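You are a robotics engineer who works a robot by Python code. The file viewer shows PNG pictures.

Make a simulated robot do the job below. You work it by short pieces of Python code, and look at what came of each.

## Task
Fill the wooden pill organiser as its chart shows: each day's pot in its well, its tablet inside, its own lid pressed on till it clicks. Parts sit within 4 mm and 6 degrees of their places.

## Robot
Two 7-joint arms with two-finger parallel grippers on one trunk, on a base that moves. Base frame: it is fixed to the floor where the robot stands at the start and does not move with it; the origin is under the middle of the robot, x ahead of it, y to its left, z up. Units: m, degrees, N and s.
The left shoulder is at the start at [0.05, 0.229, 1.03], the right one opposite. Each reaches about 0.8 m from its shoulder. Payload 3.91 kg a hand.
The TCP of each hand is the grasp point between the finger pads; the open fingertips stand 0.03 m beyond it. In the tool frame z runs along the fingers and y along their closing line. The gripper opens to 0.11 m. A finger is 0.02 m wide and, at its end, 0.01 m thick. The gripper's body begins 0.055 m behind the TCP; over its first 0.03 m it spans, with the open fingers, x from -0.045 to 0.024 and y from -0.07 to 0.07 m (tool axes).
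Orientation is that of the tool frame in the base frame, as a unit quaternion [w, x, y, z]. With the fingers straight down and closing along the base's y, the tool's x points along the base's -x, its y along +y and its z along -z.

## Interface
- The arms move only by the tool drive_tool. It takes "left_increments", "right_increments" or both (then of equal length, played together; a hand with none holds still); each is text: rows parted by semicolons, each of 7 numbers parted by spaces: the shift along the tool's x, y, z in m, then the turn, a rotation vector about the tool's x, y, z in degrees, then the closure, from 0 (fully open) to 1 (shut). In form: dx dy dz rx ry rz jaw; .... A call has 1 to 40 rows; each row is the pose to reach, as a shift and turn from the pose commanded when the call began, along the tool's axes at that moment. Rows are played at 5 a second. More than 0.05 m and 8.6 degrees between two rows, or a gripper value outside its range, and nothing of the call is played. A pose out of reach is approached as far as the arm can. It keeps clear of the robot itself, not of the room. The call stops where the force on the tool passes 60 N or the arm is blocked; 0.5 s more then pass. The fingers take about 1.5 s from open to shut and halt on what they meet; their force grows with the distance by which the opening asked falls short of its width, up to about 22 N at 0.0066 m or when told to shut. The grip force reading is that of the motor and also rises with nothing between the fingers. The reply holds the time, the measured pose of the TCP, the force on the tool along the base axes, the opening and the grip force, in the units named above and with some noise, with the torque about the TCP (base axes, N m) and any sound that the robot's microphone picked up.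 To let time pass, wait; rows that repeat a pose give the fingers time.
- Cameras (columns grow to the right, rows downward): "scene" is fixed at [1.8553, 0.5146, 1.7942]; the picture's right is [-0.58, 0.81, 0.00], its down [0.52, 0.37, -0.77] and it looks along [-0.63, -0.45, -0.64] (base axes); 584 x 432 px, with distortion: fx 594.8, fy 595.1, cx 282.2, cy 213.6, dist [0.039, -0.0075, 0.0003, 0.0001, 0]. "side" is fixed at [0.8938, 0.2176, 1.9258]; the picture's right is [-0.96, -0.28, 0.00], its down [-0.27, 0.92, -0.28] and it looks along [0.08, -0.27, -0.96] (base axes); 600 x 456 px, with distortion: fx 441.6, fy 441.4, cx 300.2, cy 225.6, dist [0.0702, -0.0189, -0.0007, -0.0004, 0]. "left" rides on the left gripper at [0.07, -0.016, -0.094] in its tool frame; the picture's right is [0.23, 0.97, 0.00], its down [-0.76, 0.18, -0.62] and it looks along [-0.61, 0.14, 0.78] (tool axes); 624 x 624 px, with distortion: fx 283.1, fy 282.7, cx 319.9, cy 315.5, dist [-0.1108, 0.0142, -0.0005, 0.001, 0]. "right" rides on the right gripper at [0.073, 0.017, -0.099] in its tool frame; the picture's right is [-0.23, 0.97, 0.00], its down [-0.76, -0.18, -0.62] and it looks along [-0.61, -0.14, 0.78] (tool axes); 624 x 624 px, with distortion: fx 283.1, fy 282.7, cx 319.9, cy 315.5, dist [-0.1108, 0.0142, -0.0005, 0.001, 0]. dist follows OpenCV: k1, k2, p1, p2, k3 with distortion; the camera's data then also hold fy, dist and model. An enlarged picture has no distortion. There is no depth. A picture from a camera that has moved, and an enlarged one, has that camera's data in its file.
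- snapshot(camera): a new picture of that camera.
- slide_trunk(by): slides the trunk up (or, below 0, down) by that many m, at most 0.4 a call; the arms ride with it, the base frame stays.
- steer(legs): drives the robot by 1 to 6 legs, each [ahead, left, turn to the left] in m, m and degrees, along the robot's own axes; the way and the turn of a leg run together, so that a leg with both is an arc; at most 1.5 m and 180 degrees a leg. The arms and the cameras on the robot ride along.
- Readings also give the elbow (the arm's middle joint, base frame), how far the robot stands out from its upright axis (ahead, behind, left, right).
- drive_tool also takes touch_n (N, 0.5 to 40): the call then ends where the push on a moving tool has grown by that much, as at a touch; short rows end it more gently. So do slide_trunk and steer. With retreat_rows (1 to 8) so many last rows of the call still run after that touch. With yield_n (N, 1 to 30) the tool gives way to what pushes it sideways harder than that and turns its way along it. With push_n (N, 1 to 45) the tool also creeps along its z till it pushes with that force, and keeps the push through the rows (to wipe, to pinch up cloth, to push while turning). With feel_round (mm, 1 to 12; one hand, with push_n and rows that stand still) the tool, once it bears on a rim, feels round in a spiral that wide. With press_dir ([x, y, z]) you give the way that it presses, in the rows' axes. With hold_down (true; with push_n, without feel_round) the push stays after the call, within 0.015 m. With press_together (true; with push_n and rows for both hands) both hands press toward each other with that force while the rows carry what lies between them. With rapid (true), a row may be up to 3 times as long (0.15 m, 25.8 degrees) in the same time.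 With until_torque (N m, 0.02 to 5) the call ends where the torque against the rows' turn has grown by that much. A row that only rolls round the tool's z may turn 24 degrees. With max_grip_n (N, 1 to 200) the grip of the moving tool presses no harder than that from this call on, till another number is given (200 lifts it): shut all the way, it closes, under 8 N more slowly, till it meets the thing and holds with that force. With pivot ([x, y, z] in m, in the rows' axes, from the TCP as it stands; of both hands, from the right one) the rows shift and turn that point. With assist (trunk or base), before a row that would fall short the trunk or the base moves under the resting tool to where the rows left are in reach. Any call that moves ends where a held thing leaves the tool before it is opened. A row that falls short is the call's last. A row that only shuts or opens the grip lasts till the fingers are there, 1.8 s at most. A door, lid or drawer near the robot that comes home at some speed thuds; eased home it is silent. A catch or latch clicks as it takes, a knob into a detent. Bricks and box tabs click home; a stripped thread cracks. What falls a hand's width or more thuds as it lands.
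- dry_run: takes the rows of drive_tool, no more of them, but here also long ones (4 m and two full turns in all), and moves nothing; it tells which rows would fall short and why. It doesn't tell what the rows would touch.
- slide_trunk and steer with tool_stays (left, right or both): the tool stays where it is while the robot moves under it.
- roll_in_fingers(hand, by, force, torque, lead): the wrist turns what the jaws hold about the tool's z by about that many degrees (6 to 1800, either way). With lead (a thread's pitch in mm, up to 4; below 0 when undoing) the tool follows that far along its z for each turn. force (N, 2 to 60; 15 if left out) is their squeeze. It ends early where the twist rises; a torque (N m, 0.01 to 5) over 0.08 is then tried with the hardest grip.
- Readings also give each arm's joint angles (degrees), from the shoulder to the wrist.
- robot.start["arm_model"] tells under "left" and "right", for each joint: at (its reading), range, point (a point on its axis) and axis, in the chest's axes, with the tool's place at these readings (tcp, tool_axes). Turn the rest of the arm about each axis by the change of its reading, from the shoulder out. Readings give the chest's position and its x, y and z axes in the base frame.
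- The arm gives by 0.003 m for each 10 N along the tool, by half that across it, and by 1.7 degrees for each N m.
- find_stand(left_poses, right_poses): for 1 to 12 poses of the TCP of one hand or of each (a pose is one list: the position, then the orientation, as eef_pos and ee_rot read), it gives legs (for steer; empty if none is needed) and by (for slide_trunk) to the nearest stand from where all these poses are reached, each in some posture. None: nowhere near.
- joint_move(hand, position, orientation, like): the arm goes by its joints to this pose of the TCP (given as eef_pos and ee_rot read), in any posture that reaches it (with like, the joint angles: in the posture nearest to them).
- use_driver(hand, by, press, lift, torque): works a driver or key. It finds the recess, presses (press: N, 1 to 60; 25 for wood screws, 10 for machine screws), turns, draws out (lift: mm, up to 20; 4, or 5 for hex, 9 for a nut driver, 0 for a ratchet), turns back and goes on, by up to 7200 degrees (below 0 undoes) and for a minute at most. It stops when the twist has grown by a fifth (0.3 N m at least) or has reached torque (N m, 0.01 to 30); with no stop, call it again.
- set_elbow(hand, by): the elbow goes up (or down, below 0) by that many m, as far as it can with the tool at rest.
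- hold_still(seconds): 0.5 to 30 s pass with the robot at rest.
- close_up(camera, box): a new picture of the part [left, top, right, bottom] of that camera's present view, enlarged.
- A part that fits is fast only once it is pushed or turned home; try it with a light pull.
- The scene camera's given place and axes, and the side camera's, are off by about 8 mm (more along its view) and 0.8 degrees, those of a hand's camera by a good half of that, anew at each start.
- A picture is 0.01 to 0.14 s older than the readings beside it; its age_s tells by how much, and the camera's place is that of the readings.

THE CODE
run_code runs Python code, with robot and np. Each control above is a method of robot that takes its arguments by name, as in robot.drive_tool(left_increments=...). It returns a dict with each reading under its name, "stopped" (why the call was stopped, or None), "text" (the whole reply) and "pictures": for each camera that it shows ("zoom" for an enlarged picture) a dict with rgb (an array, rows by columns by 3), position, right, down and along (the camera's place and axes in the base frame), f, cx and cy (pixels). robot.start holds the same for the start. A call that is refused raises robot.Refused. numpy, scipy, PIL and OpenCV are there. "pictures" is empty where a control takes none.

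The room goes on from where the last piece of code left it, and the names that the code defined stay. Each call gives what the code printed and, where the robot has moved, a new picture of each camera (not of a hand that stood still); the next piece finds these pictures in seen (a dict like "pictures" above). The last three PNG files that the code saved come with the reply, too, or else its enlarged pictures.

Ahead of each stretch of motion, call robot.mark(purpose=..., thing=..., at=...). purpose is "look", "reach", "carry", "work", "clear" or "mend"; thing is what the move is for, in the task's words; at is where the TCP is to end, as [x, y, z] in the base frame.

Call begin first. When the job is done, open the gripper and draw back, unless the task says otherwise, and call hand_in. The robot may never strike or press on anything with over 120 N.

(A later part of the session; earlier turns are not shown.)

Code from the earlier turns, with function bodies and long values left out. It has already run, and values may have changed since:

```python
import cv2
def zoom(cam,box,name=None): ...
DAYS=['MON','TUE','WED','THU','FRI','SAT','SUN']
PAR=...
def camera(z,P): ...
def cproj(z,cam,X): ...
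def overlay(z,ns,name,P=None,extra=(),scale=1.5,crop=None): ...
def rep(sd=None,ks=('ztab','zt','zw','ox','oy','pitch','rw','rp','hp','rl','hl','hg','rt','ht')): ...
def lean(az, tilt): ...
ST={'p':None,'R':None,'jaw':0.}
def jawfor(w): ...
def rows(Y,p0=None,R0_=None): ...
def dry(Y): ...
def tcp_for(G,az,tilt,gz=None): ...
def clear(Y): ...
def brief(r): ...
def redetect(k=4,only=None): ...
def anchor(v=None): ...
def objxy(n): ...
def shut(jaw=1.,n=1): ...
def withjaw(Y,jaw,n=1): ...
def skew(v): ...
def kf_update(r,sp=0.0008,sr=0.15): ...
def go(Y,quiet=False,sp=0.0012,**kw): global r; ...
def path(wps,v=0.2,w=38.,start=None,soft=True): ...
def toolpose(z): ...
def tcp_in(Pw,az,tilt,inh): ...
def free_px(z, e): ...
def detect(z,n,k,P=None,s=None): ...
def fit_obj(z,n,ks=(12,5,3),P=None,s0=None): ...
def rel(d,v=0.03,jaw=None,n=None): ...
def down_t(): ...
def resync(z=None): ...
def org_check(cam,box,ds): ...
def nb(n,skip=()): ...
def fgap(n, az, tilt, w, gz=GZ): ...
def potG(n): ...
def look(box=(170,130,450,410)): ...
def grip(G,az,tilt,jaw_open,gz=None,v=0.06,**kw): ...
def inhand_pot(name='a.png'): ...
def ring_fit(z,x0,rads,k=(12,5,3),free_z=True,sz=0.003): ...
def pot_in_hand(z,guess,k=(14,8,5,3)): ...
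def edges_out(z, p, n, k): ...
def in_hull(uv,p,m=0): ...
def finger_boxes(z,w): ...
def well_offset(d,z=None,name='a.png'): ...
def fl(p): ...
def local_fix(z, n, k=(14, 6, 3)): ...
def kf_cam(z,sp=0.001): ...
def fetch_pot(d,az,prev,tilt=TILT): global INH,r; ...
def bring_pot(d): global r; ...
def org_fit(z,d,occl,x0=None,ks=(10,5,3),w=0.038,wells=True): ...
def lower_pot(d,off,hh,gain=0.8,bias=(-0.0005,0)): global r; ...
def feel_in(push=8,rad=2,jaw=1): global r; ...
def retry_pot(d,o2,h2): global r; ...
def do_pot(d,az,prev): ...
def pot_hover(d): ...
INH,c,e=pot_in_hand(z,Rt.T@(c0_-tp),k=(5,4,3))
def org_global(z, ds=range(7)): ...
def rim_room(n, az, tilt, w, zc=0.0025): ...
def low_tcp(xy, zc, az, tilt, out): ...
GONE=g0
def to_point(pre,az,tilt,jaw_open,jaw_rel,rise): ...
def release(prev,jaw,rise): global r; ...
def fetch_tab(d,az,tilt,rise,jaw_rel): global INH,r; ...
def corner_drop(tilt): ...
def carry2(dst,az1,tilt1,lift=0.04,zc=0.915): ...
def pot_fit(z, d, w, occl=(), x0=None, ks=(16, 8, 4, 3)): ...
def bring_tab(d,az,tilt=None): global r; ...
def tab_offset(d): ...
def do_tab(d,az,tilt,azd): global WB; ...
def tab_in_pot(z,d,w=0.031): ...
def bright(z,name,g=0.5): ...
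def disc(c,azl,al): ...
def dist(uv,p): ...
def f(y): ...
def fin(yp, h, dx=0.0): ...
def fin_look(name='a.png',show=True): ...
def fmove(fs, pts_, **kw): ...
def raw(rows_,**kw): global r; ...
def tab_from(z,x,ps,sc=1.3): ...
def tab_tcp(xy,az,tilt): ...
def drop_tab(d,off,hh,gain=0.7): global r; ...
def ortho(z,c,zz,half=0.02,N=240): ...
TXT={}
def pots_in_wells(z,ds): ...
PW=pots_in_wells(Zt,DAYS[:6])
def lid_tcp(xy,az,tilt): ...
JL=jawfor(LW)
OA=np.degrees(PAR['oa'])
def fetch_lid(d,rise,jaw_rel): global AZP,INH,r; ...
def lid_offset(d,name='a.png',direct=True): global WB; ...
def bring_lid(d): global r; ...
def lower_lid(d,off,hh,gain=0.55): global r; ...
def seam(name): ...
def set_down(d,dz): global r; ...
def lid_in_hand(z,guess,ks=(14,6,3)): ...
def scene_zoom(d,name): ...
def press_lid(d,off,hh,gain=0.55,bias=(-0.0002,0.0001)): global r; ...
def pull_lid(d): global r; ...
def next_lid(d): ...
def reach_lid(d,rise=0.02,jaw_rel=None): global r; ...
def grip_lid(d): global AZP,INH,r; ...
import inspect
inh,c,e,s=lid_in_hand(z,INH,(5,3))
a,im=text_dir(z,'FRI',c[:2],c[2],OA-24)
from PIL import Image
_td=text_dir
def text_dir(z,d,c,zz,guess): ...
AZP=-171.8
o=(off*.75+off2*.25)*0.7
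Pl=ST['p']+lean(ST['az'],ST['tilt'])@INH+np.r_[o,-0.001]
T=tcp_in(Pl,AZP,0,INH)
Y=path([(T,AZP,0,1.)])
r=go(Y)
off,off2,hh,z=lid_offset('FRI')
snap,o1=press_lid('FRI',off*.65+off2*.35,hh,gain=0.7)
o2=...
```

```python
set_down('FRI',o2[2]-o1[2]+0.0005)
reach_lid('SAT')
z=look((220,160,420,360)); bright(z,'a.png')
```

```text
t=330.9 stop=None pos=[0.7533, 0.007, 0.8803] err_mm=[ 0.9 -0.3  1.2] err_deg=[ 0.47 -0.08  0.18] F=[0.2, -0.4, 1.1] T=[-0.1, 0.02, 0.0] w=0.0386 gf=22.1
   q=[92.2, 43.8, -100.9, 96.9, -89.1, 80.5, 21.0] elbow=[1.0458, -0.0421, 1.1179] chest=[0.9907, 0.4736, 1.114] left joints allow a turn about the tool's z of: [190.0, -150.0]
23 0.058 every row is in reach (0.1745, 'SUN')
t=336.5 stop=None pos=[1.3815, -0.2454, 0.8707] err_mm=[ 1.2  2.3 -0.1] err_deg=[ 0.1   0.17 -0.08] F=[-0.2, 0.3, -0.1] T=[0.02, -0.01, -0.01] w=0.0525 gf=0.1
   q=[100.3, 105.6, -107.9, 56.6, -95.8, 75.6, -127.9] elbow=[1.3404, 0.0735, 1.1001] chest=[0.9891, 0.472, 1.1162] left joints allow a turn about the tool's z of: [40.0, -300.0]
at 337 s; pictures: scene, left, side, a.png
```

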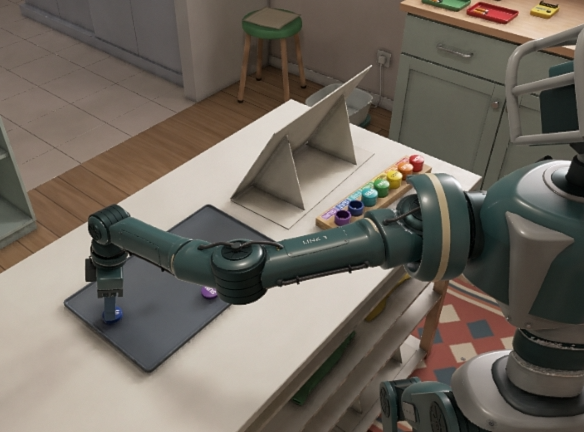

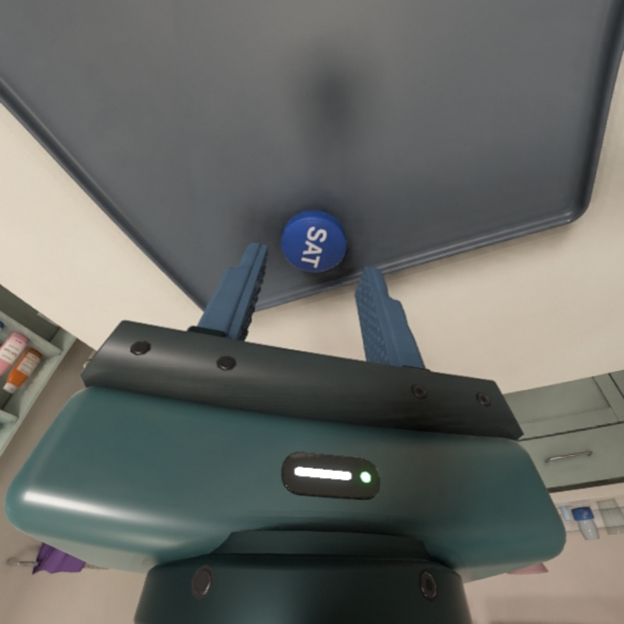

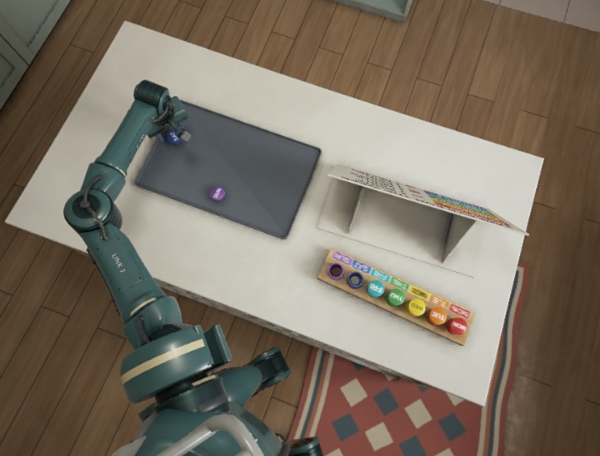

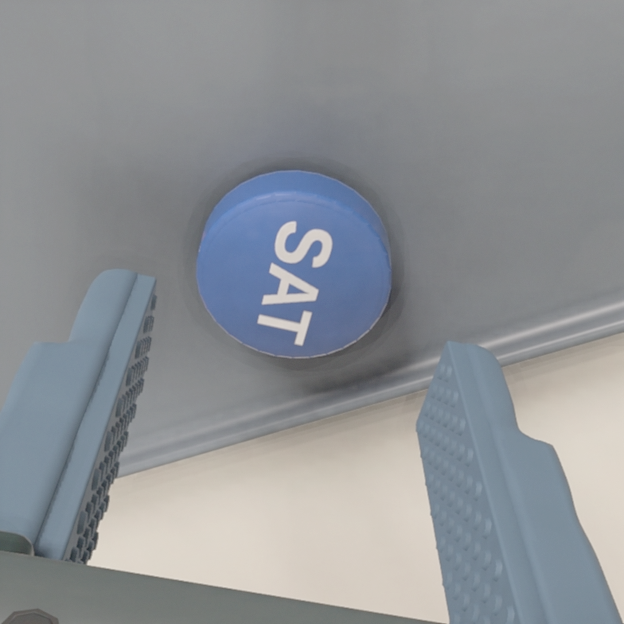

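```python
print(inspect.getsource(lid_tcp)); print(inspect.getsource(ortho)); print({k:round(float(v),4) for k,v in PAR.items() if np.ndim(v)==0})
z=look((220,160,420,360))
w,e,n_=local_fix(z,'SAT')
az,tilt=ST['az'],ST['tilt'];T=lid_tcp(w,az,tilt);R_=lean(az,tilt);cam=camera(z,PAR)
im=np.clip(z['rgb'].astype(float)*1.7,0,255).astype(np.uint8).copy()
for sgn in(-1,1):
    P=np.array([T+R_@[x,sgn*y,0.03] for x,y in((-.01,.0262),(.01,.0262),(.01,.0362),(-.01,.0362))])
    print(np.round(P,4))
    for dz,col in((0,(255,0,0)),(0.006,(0,255,0))):
        p=cproj(z,cam,P+[0,0,dz]);cv2.polylines(im,[np.int32(p)],True,col,1)
Image.fromarray(im).save('a.png')
```

```text
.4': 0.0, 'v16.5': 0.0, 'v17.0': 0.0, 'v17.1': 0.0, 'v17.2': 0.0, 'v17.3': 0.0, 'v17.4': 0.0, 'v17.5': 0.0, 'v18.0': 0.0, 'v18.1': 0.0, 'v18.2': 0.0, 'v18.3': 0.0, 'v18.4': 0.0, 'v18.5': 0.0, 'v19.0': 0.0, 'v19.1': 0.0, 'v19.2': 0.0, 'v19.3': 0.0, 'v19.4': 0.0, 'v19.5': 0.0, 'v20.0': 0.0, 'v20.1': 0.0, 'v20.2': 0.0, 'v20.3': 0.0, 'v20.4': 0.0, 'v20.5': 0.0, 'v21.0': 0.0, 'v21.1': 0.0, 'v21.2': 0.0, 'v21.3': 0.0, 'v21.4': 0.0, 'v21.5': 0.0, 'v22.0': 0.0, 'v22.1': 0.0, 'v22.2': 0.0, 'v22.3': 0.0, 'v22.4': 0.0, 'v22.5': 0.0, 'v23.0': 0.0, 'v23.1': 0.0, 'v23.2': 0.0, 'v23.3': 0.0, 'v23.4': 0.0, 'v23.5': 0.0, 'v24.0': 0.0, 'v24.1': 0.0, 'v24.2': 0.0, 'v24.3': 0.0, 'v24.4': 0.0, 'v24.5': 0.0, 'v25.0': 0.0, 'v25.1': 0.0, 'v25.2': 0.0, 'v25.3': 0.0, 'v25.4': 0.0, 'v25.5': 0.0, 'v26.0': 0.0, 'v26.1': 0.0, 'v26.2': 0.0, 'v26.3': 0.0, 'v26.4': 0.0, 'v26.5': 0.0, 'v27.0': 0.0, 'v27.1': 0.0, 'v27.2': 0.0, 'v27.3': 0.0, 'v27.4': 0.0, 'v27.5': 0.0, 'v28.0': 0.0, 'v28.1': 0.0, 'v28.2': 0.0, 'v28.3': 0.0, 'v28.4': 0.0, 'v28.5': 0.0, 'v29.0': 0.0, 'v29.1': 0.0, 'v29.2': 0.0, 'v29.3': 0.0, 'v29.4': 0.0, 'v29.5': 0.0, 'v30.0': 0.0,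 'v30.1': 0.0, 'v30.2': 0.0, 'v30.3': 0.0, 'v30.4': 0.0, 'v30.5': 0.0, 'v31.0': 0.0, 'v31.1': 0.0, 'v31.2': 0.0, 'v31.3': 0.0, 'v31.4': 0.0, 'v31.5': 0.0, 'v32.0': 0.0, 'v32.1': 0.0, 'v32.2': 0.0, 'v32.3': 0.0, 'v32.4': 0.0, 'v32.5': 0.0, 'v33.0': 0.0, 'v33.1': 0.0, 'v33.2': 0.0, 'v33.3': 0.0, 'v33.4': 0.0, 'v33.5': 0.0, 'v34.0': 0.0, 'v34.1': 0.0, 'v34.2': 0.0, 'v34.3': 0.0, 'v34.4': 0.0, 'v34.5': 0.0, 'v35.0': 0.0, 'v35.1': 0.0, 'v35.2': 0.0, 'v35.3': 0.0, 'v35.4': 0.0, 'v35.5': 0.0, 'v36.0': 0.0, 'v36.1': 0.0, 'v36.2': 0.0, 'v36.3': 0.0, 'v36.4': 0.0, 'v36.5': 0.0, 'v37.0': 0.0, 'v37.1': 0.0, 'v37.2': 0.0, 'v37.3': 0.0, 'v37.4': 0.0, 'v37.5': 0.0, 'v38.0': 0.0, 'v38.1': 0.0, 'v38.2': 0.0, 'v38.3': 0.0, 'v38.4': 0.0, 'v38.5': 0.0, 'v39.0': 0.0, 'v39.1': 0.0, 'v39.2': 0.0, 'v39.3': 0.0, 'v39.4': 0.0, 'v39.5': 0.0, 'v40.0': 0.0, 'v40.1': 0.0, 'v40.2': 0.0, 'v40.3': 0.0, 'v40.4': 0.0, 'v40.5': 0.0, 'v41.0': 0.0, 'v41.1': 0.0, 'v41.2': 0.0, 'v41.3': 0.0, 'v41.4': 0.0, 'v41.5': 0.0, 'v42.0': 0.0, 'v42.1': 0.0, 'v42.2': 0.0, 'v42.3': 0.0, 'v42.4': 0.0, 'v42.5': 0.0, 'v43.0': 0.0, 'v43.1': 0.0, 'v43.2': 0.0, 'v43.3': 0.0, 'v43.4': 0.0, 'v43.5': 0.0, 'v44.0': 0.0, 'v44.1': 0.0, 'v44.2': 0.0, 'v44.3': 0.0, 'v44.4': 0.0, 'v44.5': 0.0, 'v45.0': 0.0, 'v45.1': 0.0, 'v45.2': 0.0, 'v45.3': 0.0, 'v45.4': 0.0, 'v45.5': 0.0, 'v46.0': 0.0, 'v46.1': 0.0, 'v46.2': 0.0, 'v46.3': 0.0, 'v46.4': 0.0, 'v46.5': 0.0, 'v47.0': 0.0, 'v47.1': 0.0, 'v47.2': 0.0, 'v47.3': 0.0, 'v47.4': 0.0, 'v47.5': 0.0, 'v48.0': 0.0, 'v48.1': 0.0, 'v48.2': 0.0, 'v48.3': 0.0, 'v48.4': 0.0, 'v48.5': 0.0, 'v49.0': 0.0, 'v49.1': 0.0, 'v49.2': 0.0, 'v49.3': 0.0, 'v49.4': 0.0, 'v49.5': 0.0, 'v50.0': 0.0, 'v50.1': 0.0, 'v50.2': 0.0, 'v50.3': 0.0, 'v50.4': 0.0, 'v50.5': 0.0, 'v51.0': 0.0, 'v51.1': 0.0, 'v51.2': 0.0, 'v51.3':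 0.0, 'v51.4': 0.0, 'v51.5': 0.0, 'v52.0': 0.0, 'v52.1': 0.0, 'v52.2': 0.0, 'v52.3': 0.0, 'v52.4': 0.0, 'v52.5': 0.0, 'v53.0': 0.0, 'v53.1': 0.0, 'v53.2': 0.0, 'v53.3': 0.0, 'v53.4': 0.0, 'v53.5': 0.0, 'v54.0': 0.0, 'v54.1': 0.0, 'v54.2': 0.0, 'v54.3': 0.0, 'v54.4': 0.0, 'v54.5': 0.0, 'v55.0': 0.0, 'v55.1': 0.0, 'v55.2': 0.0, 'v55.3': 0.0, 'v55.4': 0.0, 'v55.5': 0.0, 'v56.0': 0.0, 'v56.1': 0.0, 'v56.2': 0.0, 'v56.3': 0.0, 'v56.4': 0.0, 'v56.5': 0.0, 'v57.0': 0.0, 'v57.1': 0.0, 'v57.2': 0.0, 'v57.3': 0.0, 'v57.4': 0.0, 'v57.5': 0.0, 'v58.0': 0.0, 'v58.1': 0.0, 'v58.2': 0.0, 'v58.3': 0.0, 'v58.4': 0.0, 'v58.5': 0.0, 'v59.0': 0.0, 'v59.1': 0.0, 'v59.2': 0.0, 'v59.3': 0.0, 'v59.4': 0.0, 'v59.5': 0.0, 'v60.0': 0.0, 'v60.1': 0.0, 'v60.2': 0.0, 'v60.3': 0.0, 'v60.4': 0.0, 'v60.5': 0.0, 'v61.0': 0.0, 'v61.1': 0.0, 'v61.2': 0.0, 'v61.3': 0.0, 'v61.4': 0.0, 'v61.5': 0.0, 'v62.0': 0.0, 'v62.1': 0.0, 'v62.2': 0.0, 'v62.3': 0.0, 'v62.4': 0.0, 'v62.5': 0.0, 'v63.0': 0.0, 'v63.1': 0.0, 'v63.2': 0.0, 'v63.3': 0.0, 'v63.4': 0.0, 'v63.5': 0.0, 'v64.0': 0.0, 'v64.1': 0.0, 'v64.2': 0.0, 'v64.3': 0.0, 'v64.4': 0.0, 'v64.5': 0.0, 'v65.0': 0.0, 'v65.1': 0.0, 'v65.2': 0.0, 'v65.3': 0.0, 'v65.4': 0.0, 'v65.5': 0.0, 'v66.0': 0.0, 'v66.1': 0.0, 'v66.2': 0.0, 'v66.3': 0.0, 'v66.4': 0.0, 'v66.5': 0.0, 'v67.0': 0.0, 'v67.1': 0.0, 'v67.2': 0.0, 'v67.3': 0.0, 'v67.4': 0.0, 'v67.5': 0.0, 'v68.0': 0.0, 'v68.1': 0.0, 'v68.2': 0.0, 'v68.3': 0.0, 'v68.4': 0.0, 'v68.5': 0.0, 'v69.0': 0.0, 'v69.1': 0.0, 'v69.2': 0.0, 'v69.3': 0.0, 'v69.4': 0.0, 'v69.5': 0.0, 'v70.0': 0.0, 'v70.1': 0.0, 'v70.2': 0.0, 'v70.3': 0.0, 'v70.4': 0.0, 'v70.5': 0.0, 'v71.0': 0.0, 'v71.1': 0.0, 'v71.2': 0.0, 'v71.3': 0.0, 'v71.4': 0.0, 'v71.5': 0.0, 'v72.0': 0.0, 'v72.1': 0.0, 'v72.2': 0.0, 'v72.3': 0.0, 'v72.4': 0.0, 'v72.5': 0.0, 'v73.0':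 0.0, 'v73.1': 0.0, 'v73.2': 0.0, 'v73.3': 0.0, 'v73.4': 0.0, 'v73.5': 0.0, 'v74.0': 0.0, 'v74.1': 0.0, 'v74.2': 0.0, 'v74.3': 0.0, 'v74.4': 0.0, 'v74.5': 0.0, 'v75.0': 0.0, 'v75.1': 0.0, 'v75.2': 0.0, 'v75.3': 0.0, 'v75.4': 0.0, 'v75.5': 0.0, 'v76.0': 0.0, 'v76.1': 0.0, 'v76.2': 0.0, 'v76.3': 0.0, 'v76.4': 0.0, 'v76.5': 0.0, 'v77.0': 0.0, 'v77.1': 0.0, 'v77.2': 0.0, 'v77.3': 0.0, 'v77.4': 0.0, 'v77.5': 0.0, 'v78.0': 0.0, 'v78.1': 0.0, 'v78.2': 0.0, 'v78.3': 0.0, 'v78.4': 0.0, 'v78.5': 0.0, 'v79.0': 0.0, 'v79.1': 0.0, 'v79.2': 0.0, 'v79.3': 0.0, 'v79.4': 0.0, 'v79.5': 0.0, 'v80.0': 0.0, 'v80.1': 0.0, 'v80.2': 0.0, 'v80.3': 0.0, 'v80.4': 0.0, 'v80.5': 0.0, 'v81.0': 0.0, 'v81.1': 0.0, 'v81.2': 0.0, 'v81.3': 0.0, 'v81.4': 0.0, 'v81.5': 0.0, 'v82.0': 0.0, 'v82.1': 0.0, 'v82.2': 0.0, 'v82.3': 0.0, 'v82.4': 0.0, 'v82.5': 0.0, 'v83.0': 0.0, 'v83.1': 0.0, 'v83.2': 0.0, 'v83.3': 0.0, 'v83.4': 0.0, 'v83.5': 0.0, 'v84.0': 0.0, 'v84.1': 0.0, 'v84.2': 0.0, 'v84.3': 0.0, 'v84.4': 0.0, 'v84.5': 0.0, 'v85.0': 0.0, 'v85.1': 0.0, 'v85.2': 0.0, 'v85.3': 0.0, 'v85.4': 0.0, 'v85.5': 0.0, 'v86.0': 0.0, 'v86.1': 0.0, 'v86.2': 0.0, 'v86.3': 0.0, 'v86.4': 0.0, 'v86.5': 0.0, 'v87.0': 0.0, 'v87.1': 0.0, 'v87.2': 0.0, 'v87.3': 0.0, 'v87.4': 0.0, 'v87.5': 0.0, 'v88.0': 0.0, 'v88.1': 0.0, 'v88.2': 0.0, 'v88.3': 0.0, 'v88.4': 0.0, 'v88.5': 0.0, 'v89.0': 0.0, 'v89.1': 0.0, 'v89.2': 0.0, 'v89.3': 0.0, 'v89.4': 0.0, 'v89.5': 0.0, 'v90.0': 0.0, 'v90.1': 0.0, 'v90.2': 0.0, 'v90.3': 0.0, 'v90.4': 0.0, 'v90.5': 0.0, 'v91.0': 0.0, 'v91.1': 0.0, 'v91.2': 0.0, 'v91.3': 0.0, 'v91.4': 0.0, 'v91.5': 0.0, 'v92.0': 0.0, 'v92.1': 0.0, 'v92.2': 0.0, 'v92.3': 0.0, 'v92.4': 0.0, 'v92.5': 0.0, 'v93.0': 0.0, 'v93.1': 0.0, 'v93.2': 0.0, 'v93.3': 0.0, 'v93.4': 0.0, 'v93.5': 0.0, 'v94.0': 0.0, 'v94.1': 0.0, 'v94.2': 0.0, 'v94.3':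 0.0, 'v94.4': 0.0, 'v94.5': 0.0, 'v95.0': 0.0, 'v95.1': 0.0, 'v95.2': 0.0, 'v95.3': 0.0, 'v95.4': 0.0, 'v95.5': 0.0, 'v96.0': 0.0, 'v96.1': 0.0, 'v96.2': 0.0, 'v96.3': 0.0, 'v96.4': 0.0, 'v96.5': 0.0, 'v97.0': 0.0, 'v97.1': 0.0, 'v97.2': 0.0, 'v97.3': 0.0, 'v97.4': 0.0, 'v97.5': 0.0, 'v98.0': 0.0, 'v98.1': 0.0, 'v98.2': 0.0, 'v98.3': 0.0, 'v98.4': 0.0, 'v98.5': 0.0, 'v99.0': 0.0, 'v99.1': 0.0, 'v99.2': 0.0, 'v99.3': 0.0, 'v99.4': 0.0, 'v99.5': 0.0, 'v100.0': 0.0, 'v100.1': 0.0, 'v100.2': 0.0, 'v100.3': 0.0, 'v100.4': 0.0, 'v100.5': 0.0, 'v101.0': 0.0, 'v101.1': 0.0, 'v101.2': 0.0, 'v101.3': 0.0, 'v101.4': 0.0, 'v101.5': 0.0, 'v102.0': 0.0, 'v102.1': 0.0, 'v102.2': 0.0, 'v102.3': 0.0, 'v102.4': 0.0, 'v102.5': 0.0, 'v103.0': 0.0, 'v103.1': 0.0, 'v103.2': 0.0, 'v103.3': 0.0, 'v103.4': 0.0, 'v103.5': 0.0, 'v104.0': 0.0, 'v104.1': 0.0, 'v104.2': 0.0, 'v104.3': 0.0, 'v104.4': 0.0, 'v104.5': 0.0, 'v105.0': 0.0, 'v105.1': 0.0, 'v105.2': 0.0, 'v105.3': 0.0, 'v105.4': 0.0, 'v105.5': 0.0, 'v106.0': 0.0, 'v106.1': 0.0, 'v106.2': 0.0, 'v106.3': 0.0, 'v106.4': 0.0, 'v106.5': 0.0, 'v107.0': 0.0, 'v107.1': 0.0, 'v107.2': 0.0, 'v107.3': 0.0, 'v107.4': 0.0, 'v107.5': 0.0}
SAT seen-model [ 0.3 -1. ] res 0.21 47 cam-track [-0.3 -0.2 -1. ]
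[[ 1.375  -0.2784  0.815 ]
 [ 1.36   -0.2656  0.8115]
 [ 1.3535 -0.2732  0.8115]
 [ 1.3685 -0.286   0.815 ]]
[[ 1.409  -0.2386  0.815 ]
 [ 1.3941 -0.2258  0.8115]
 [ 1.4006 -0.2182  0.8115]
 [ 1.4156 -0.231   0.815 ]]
at 337 s; pictures: a.png
```

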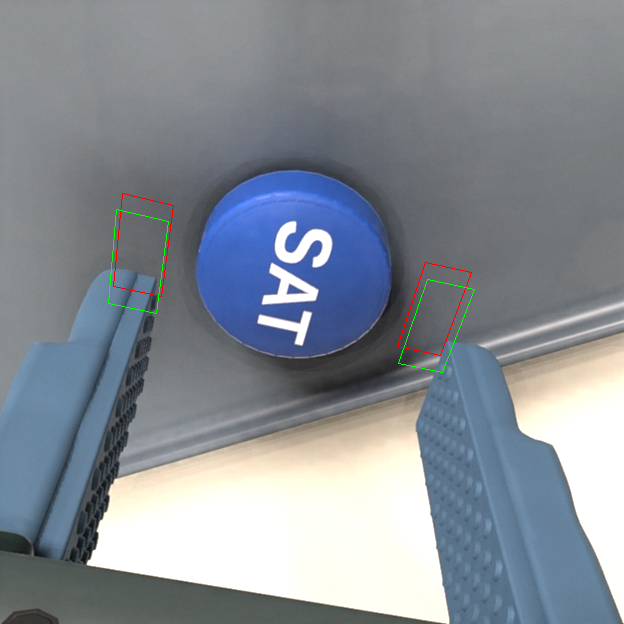

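```python
def grip_lid(d,daz=0,wopen=None):
    global r,INH,AZP
    az,tilt=ST['az']+daz,ST['tilt'];j=JL if wopen is None else jawfor(wopen)
    z=look((220,160,420,360));kf_cam(z);w,e,n_=local_fix(z,d);overlay(z,[d],'c.png',scale=1);assert np.linalg.norm(w-objxy(d))<0.004 and e<2.2
    T=lid_tcp(0.7*w+0.3*objxy(d),az,tilt)
    if abs(tilt)<10: T[2]+=0.0005
    Y=withjaw(path([(T,az,tilt,j)],v=0.05),1.);t=dry(Y);assert t=='every row is in reach',t
    r=go(Y,sp=0.0009,max_grip_n=200);assert 0.036<r['left_grip_width']<0.041
    z=look((240,205,385,350));kf_cam(z);tp,Rt=toolpose(z)
    ztop=PAR['zt']+PAR['hl']+0.0005+(tp[2]-(ST['p'][2]+tp[2]+r['left_eef_pos'][2])/3)
    g=lean(az,tilt).T@(np.r_[0.7*w+0.3*objxy(d),0]-np.r_[T[:2],0]);c=tp+Rt@g;c[2]=ztop
    INH,c,e,s=lid_in_hand(z,Rt.T@(c-tp));a,_=text_dir(z,d,c[:2],c[2],TXT[d])
    AZP=az+(OA-a);print('in hand',INH,round(e,2),'text',a,'place az',AZP)
    overlay(z,[],'b.png',extra=[s],scale=1);GONE.add(d)
    i=DAYS.index(d);Zq=zoom('side',[310,235,480,360]);pw=pots_in_wells(Zq,DAYS[i:])
    for k in pw:
        if np.linalg.norm(pw[k]-PW[k])<0.001: PW[k]=pw[k]
print(JL,jawfor(0.0525),jawfor(0.048))
grip_lid('SAT',8,0.048); off,off2,hh,z=bring_lid('SAT')
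```

```text
0.5272727272727273 0.5227272727272727 0.5636363636363636
SAT seen-model [ 0.3 -1. ] res 0.23 47 cam-track [-0.1  0.1 -0.5]
t=338.9 stop=None pos=[1.3821, -0.2479, 0.8423] err_mm=[ 1.8  0.8 -0.5] err_deg=[ 0.03 -0.05  0.04] F=[-0.4, -0.4, 0.3] T=[-0.01, -0.01, -0.02] w=0.0383 gf=21.9
   q=[101.0, 102.9, -115.4, 53.0, -91.9, 71.6, -120.3] elbow=[1.3346, 0.0616, 1.0965] chest=[0.9902, 0.4726, 1.1142] left joints allow a turn about the tool's z of: [50.0, -290.0]
in hand [0.0018 0.0003 0.0249] 0.26 text -41.0 place az -179.75000000000003
SAT [ 0.46 -0.36] 0.31; SUN [0.86 0.69] 0.31; org [ 0.09 -0.07] -0.11
25 0.058 every row is in reach
t=344.2 stop=None pos=[0.8012, -0.0024, 0.8875] err_mm=[-1.4 -0.3 -1.7] err_deg=[-0.13 -0.1  -0.03] F=[0.4, 0.0, -0.4] T=[-0.02, -0.01, 0.0] w=0.0383 gf=21.9
   q=[91.1, 47.0, -99.2, 98.9, -88.6, 91.5, 12.0] elbow=[1.0629, -0.0424, 1.1177] chest=[0.9904, 0.4724, 1.1176] left joints allow a turn about the tool's z of: [180.0, -160.0]
slip [ 0.2 -0.1 -0. ] offset(labels) [1.99 0.16] offset(rim) [2.47 0.34] 21 plug over rim 4.8 res 0.26 0.6 {'lab': 77} well-model [ 1.5 -1.   0.6] cam-track [-0.1 -0.8 -0.1]
at 344 s; pictures: scene, left, side, c.png, b.png, a.png
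```

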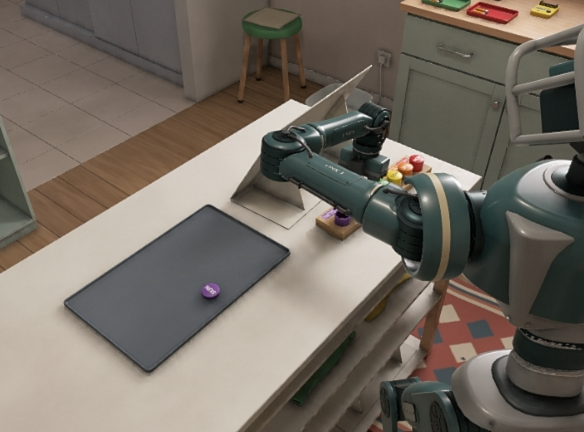

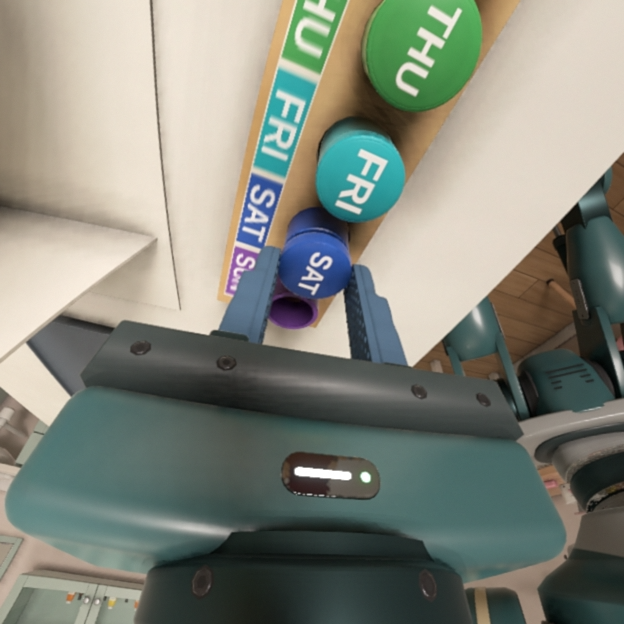

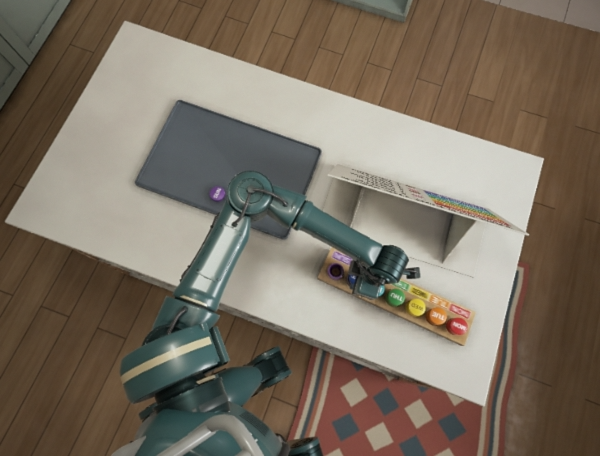

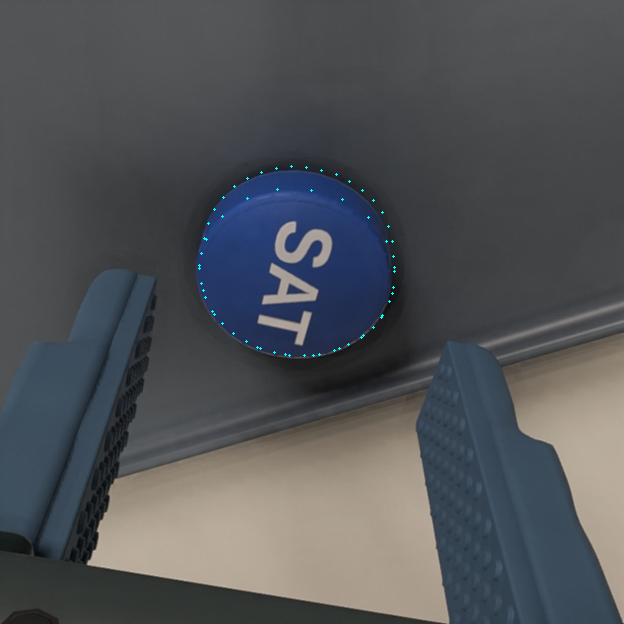

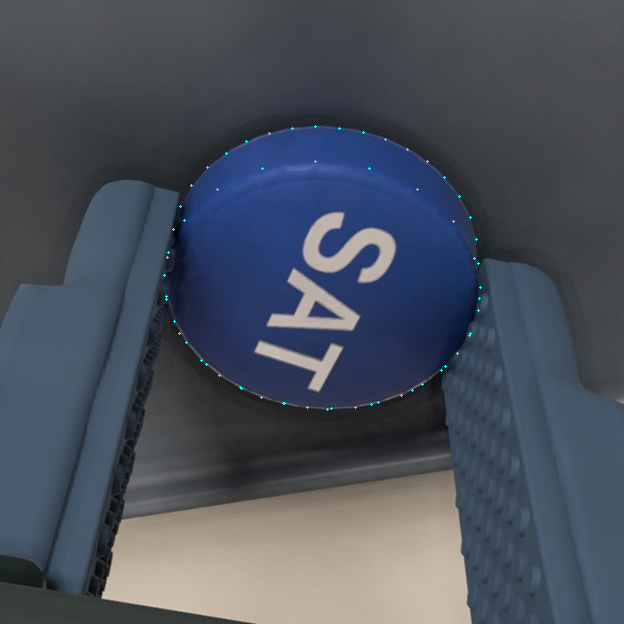

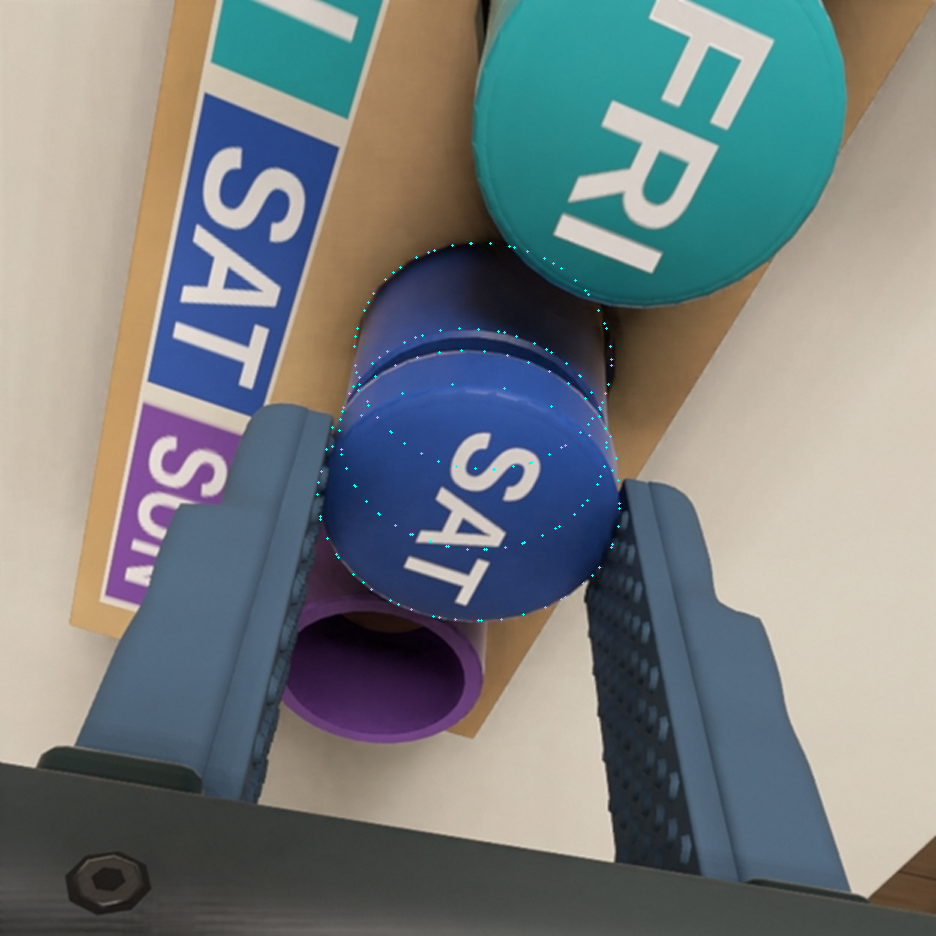

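```python
snap,o1=press_lid('SAT',off*.75+off2*.25,hh,gain=0.65); print(snap)
if snap: o2=pull_lid('SAT')
```

```text
t=346.4 stop=stopped in row 8 (left hand): the force on the tool changed by as much as was asked; the commanded pose now lies on the row's line, as far along as the tool got pos=[0.8031, -0.0023, 0.8812] err_mm=[-0.5 -0.2  9.6] err_deg=[-0.13 -0.1  -0.03] F=[0.9, -0.1, 1.3] T=[0.02, -0.01, -0.01] w=0.0383 gf=22.4
   q=[90.2, 47.2, -99.4, 99.0, -89.3, 90.7, 12.0] elbow=[1.064, -0.0444, 1.1127] chest=[0.9904, 0.4724, 1.1176] left joints allow a turn about the tool's z of: [180.0, -160.0] heard: snap stopped in row 8 (left hand): the force on the tool changed by as much as was asked; the commanded pose now lies on the row's line, as far along as the tool got
slip [-0.1  0.   0. ] offset(labels) [-3.7   0.25] offset(rim) [-3.85 -0.85] 11 plug over rim -3.4 res 0.35 0.57 {'lab': 53} well-model [-2.2  0.2  1.3] cam-track [ 0.6  0.1 -0.2]
True
t=347.3 stop=None pos=[0.8044, -0.0024, 0.8846] err_mm=[ 0.9 -0.2 -0.7] err_deg=[-0.02 -0.1  -0.02] F=[-0.2, 0.2, 0.0] T=[0.04, -0.03, 0.02] w=0.0383 gf=22.3
   q=[90.6, 47.4, -99.1, 99.2, -89.0, 91.2, 11.9] elbow=[1.0668, -0.0446, 1.1162] chest=[0.9904, 0.4724, 1.1176] left joints allow a turn about the tool's z of: [180.0, -160.0]
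slip [-0.1  0.   0. ] offset(labels) [-4.49  0.57] offset(rim) [-4.49 -0.22] 9 plug over rim 0.5 res 0.35 0.36 {'lab': 53} well-model [-2.4 -0.9  1.4] cam-track [ 0.8 -0.9 -0.2]
at 347 s; pictures: scene, left, side, a.png, b.png
```

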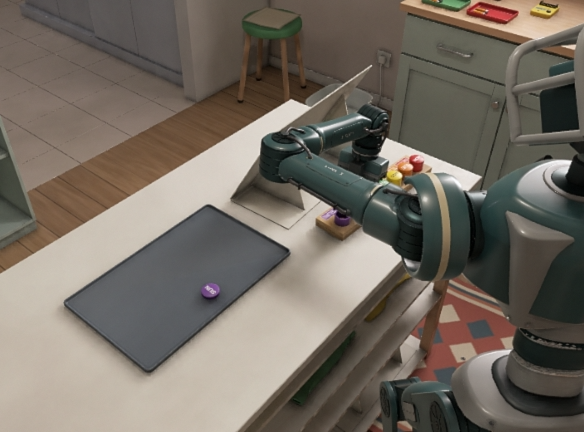

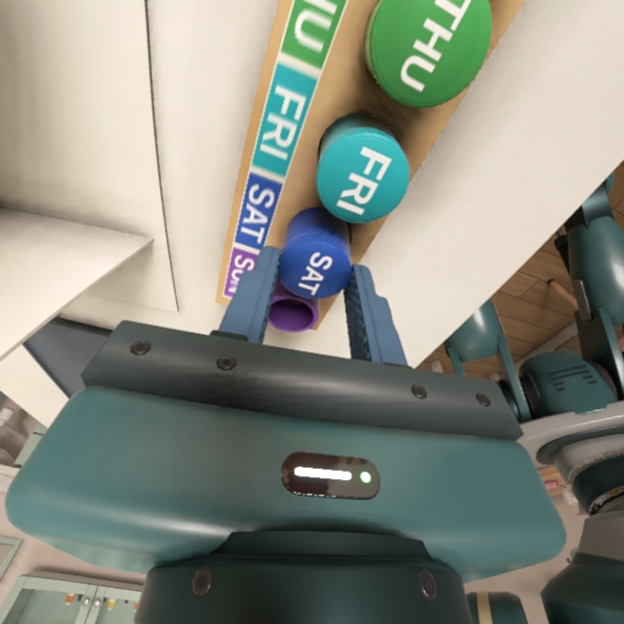

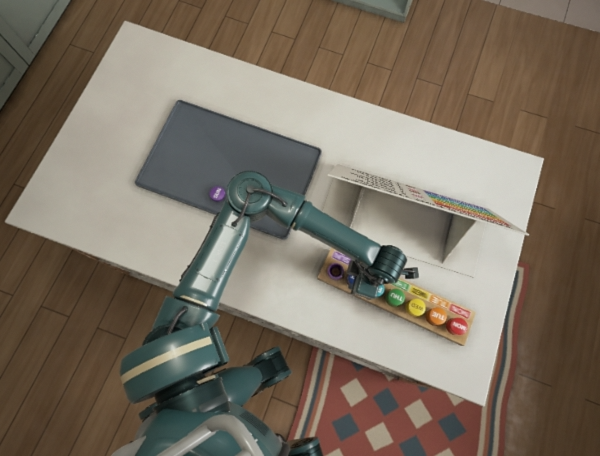

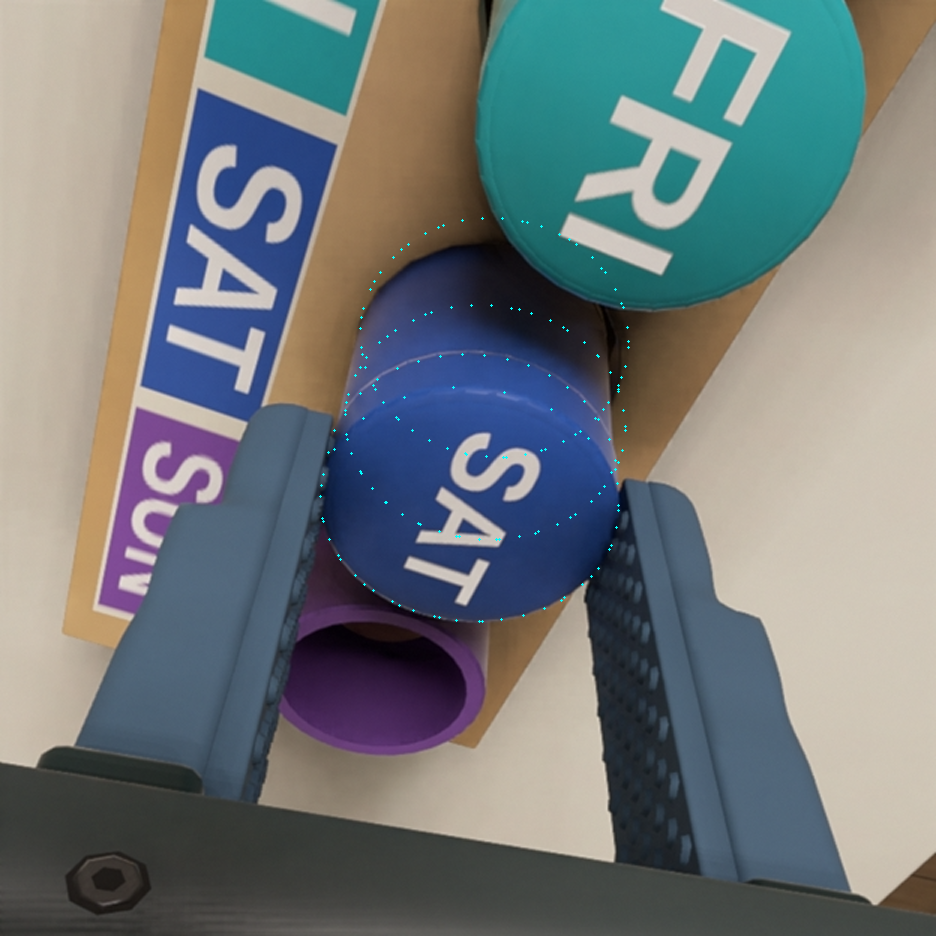

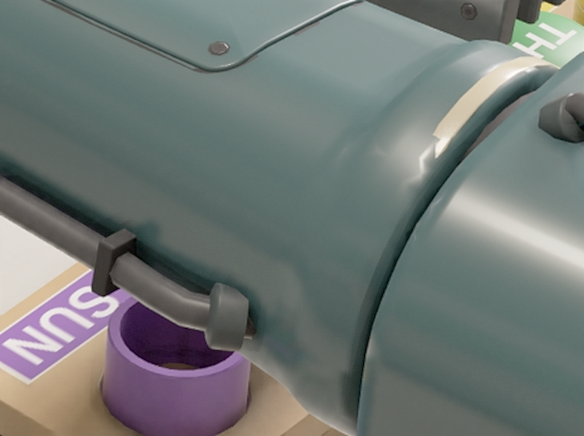

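```python
set_down('SAT',0.0041)
reach_lid('SUN')
z=look((220,160,420,360)); bright(z,'a.png')
zoom('side',[310,235,480,360],'b.png')
```

```text
t=348.2 stop=None pos=[0.8039, -0.0021, 0.8794] err_mm=[-0.6  0.9 -0.8] err_deg=[-0.13 -0.1  -0.03] F=[0.1, 0.4, 1.6] T=[0.03, -0.01, 0.03] w=0.0383 gf=22.6
   q=[90.1, 47.2, -99.3, 98.9, -89.3, 90.8, 11.9] elbow=[1.0658, -0.0453, 1.1162] chest=[0.9905, 0.4725, 1.1177] left joints allow a turn about the tool's z of: [180.0, -160.0]
19 0.057 every row is in reach (9, None)
t=353.1 stop=None pos=[1.2137, -0.1246, 0.867] err_mm=[-0.3  1.7 -2.5] err_deg=[0.23 0.11 0.24] F=[-0.2, 0.1, 0.2] T=[-0.02, 0.02, -0.01] w=0.0525 gf=0.1
   q=[92.6, 116.5, -102.5, 103.0, -93.3, 80.4, -130.4] elbow=[1.3759, 0.1225, 1.1118] chest=[0.9903, 0.4726, 1.1198] left joints allow a turn about the tool's z of: [40.0, -300.0]
at 353 s; pictures: scene, left, side, a.png, b.png
```

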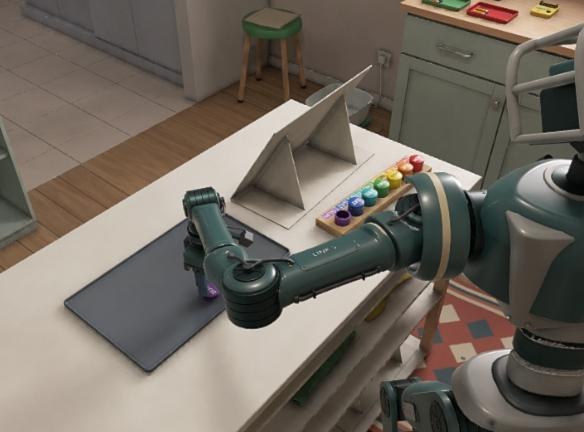

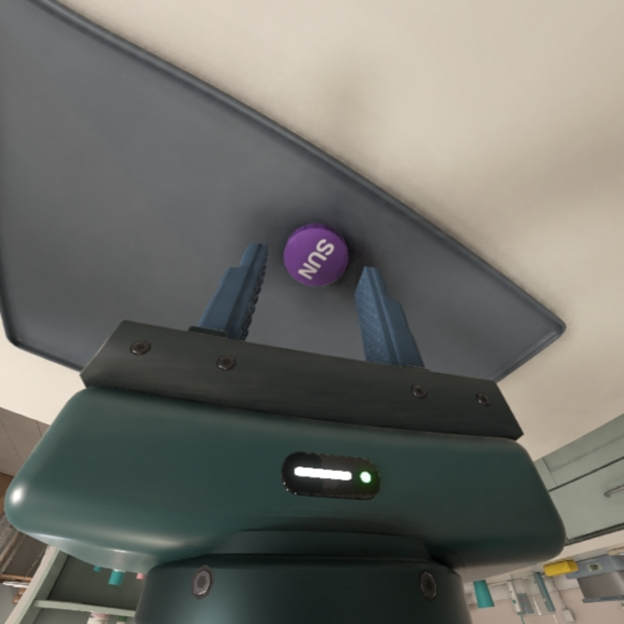

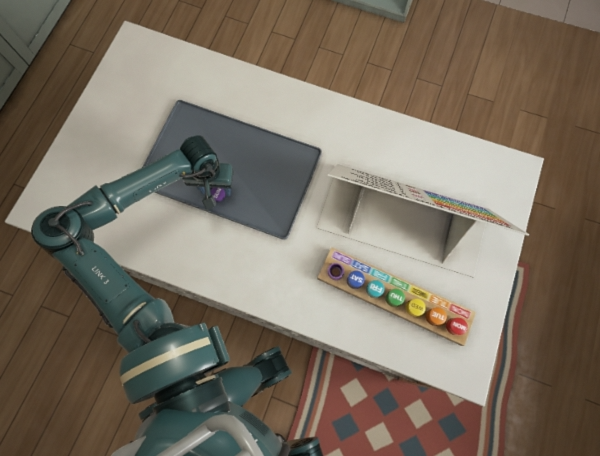

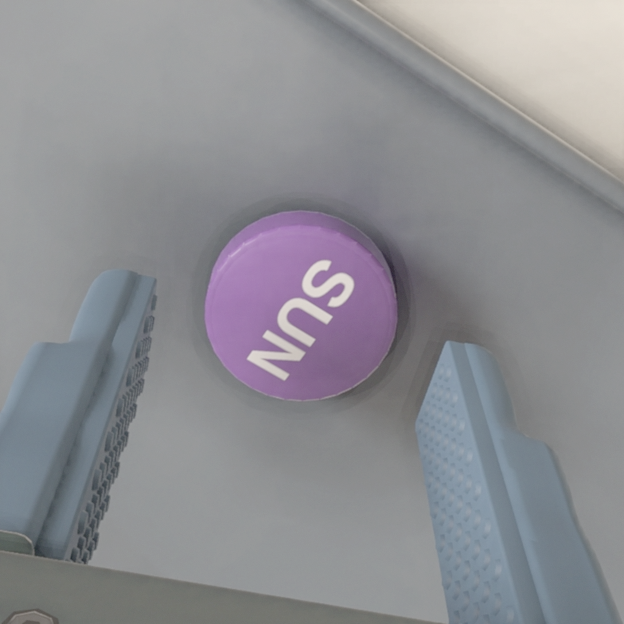

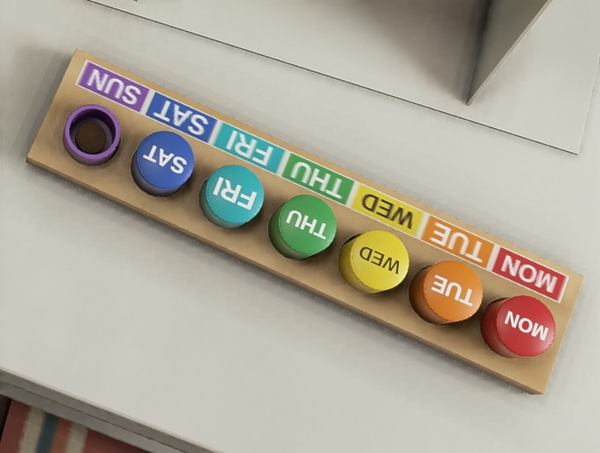

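```python
grip_lid('SUN'); off,off2,hh,z=bring_lid('SUN')
```

```text
SUN seen-model [ 0.3 -1.1] res 0.69 47 cam-track [-1.3 -0.3  0.1]
t=355.1 stop=None pos=[1.2145, -0.127, 0.8425] err_mm=[0.3 0.1 0.5] err_deg=[ 0.07  0.09 -0.24] F=[0.9, -0.6, 0.1] T=[0.01, 0.0, -0.01] w=0.039 gf=21.4
   q=[92.0, 115.3, -106.2, 101.3, -93.6, 76.1, -131.1] elbow=[1.373, 0.1187, 1.105] chest=[0.9888, 0.4721, 1.1165] left joints allow a turn about the tool's z of: [40.0, -300.0]
in hand [0.0005 0.0003 0.0245] 0.38 text -98.25 place az -167.50000000000003
SUN [0.9  0.74] 0.32; org [ 0.09 -0.08] -0.12
23 0.061 every row is in reach
t=360.0 stop=None pos=[0.858, -0.0101, 0.8885] err_mm=[ 0.2 -1.6 -0.3] err_deg=[-0.24  0.09  0.13] F=[-0.4, -0.1, -0.1] T=[0.0, 0.02, 0.0] w=0.039 gf=22.0
   q=[90.4, 64.0, -98.1, 113.8, -93.2, 82.9, 22.7] elbow=[1.1534, -0.0414, 1.1163] chest=[0.9902, 0.4736, 1.1183] left joints allow a turn about the tool's z of: [190.0, -150.0]
slip [ 0.1 -0.1  0. ] offset(labels) [0.38 0.9 ] offset(rim) [1.02 2.13] 35 plug over rim 5.1 res 0.2 0.54 {'lab': 60} well-model [0.3 0.  1.9] cam-track [-0.  -0.3  0.8]
at 360 s; pictures: scene, left, side, c.png, b.png, a.png
```

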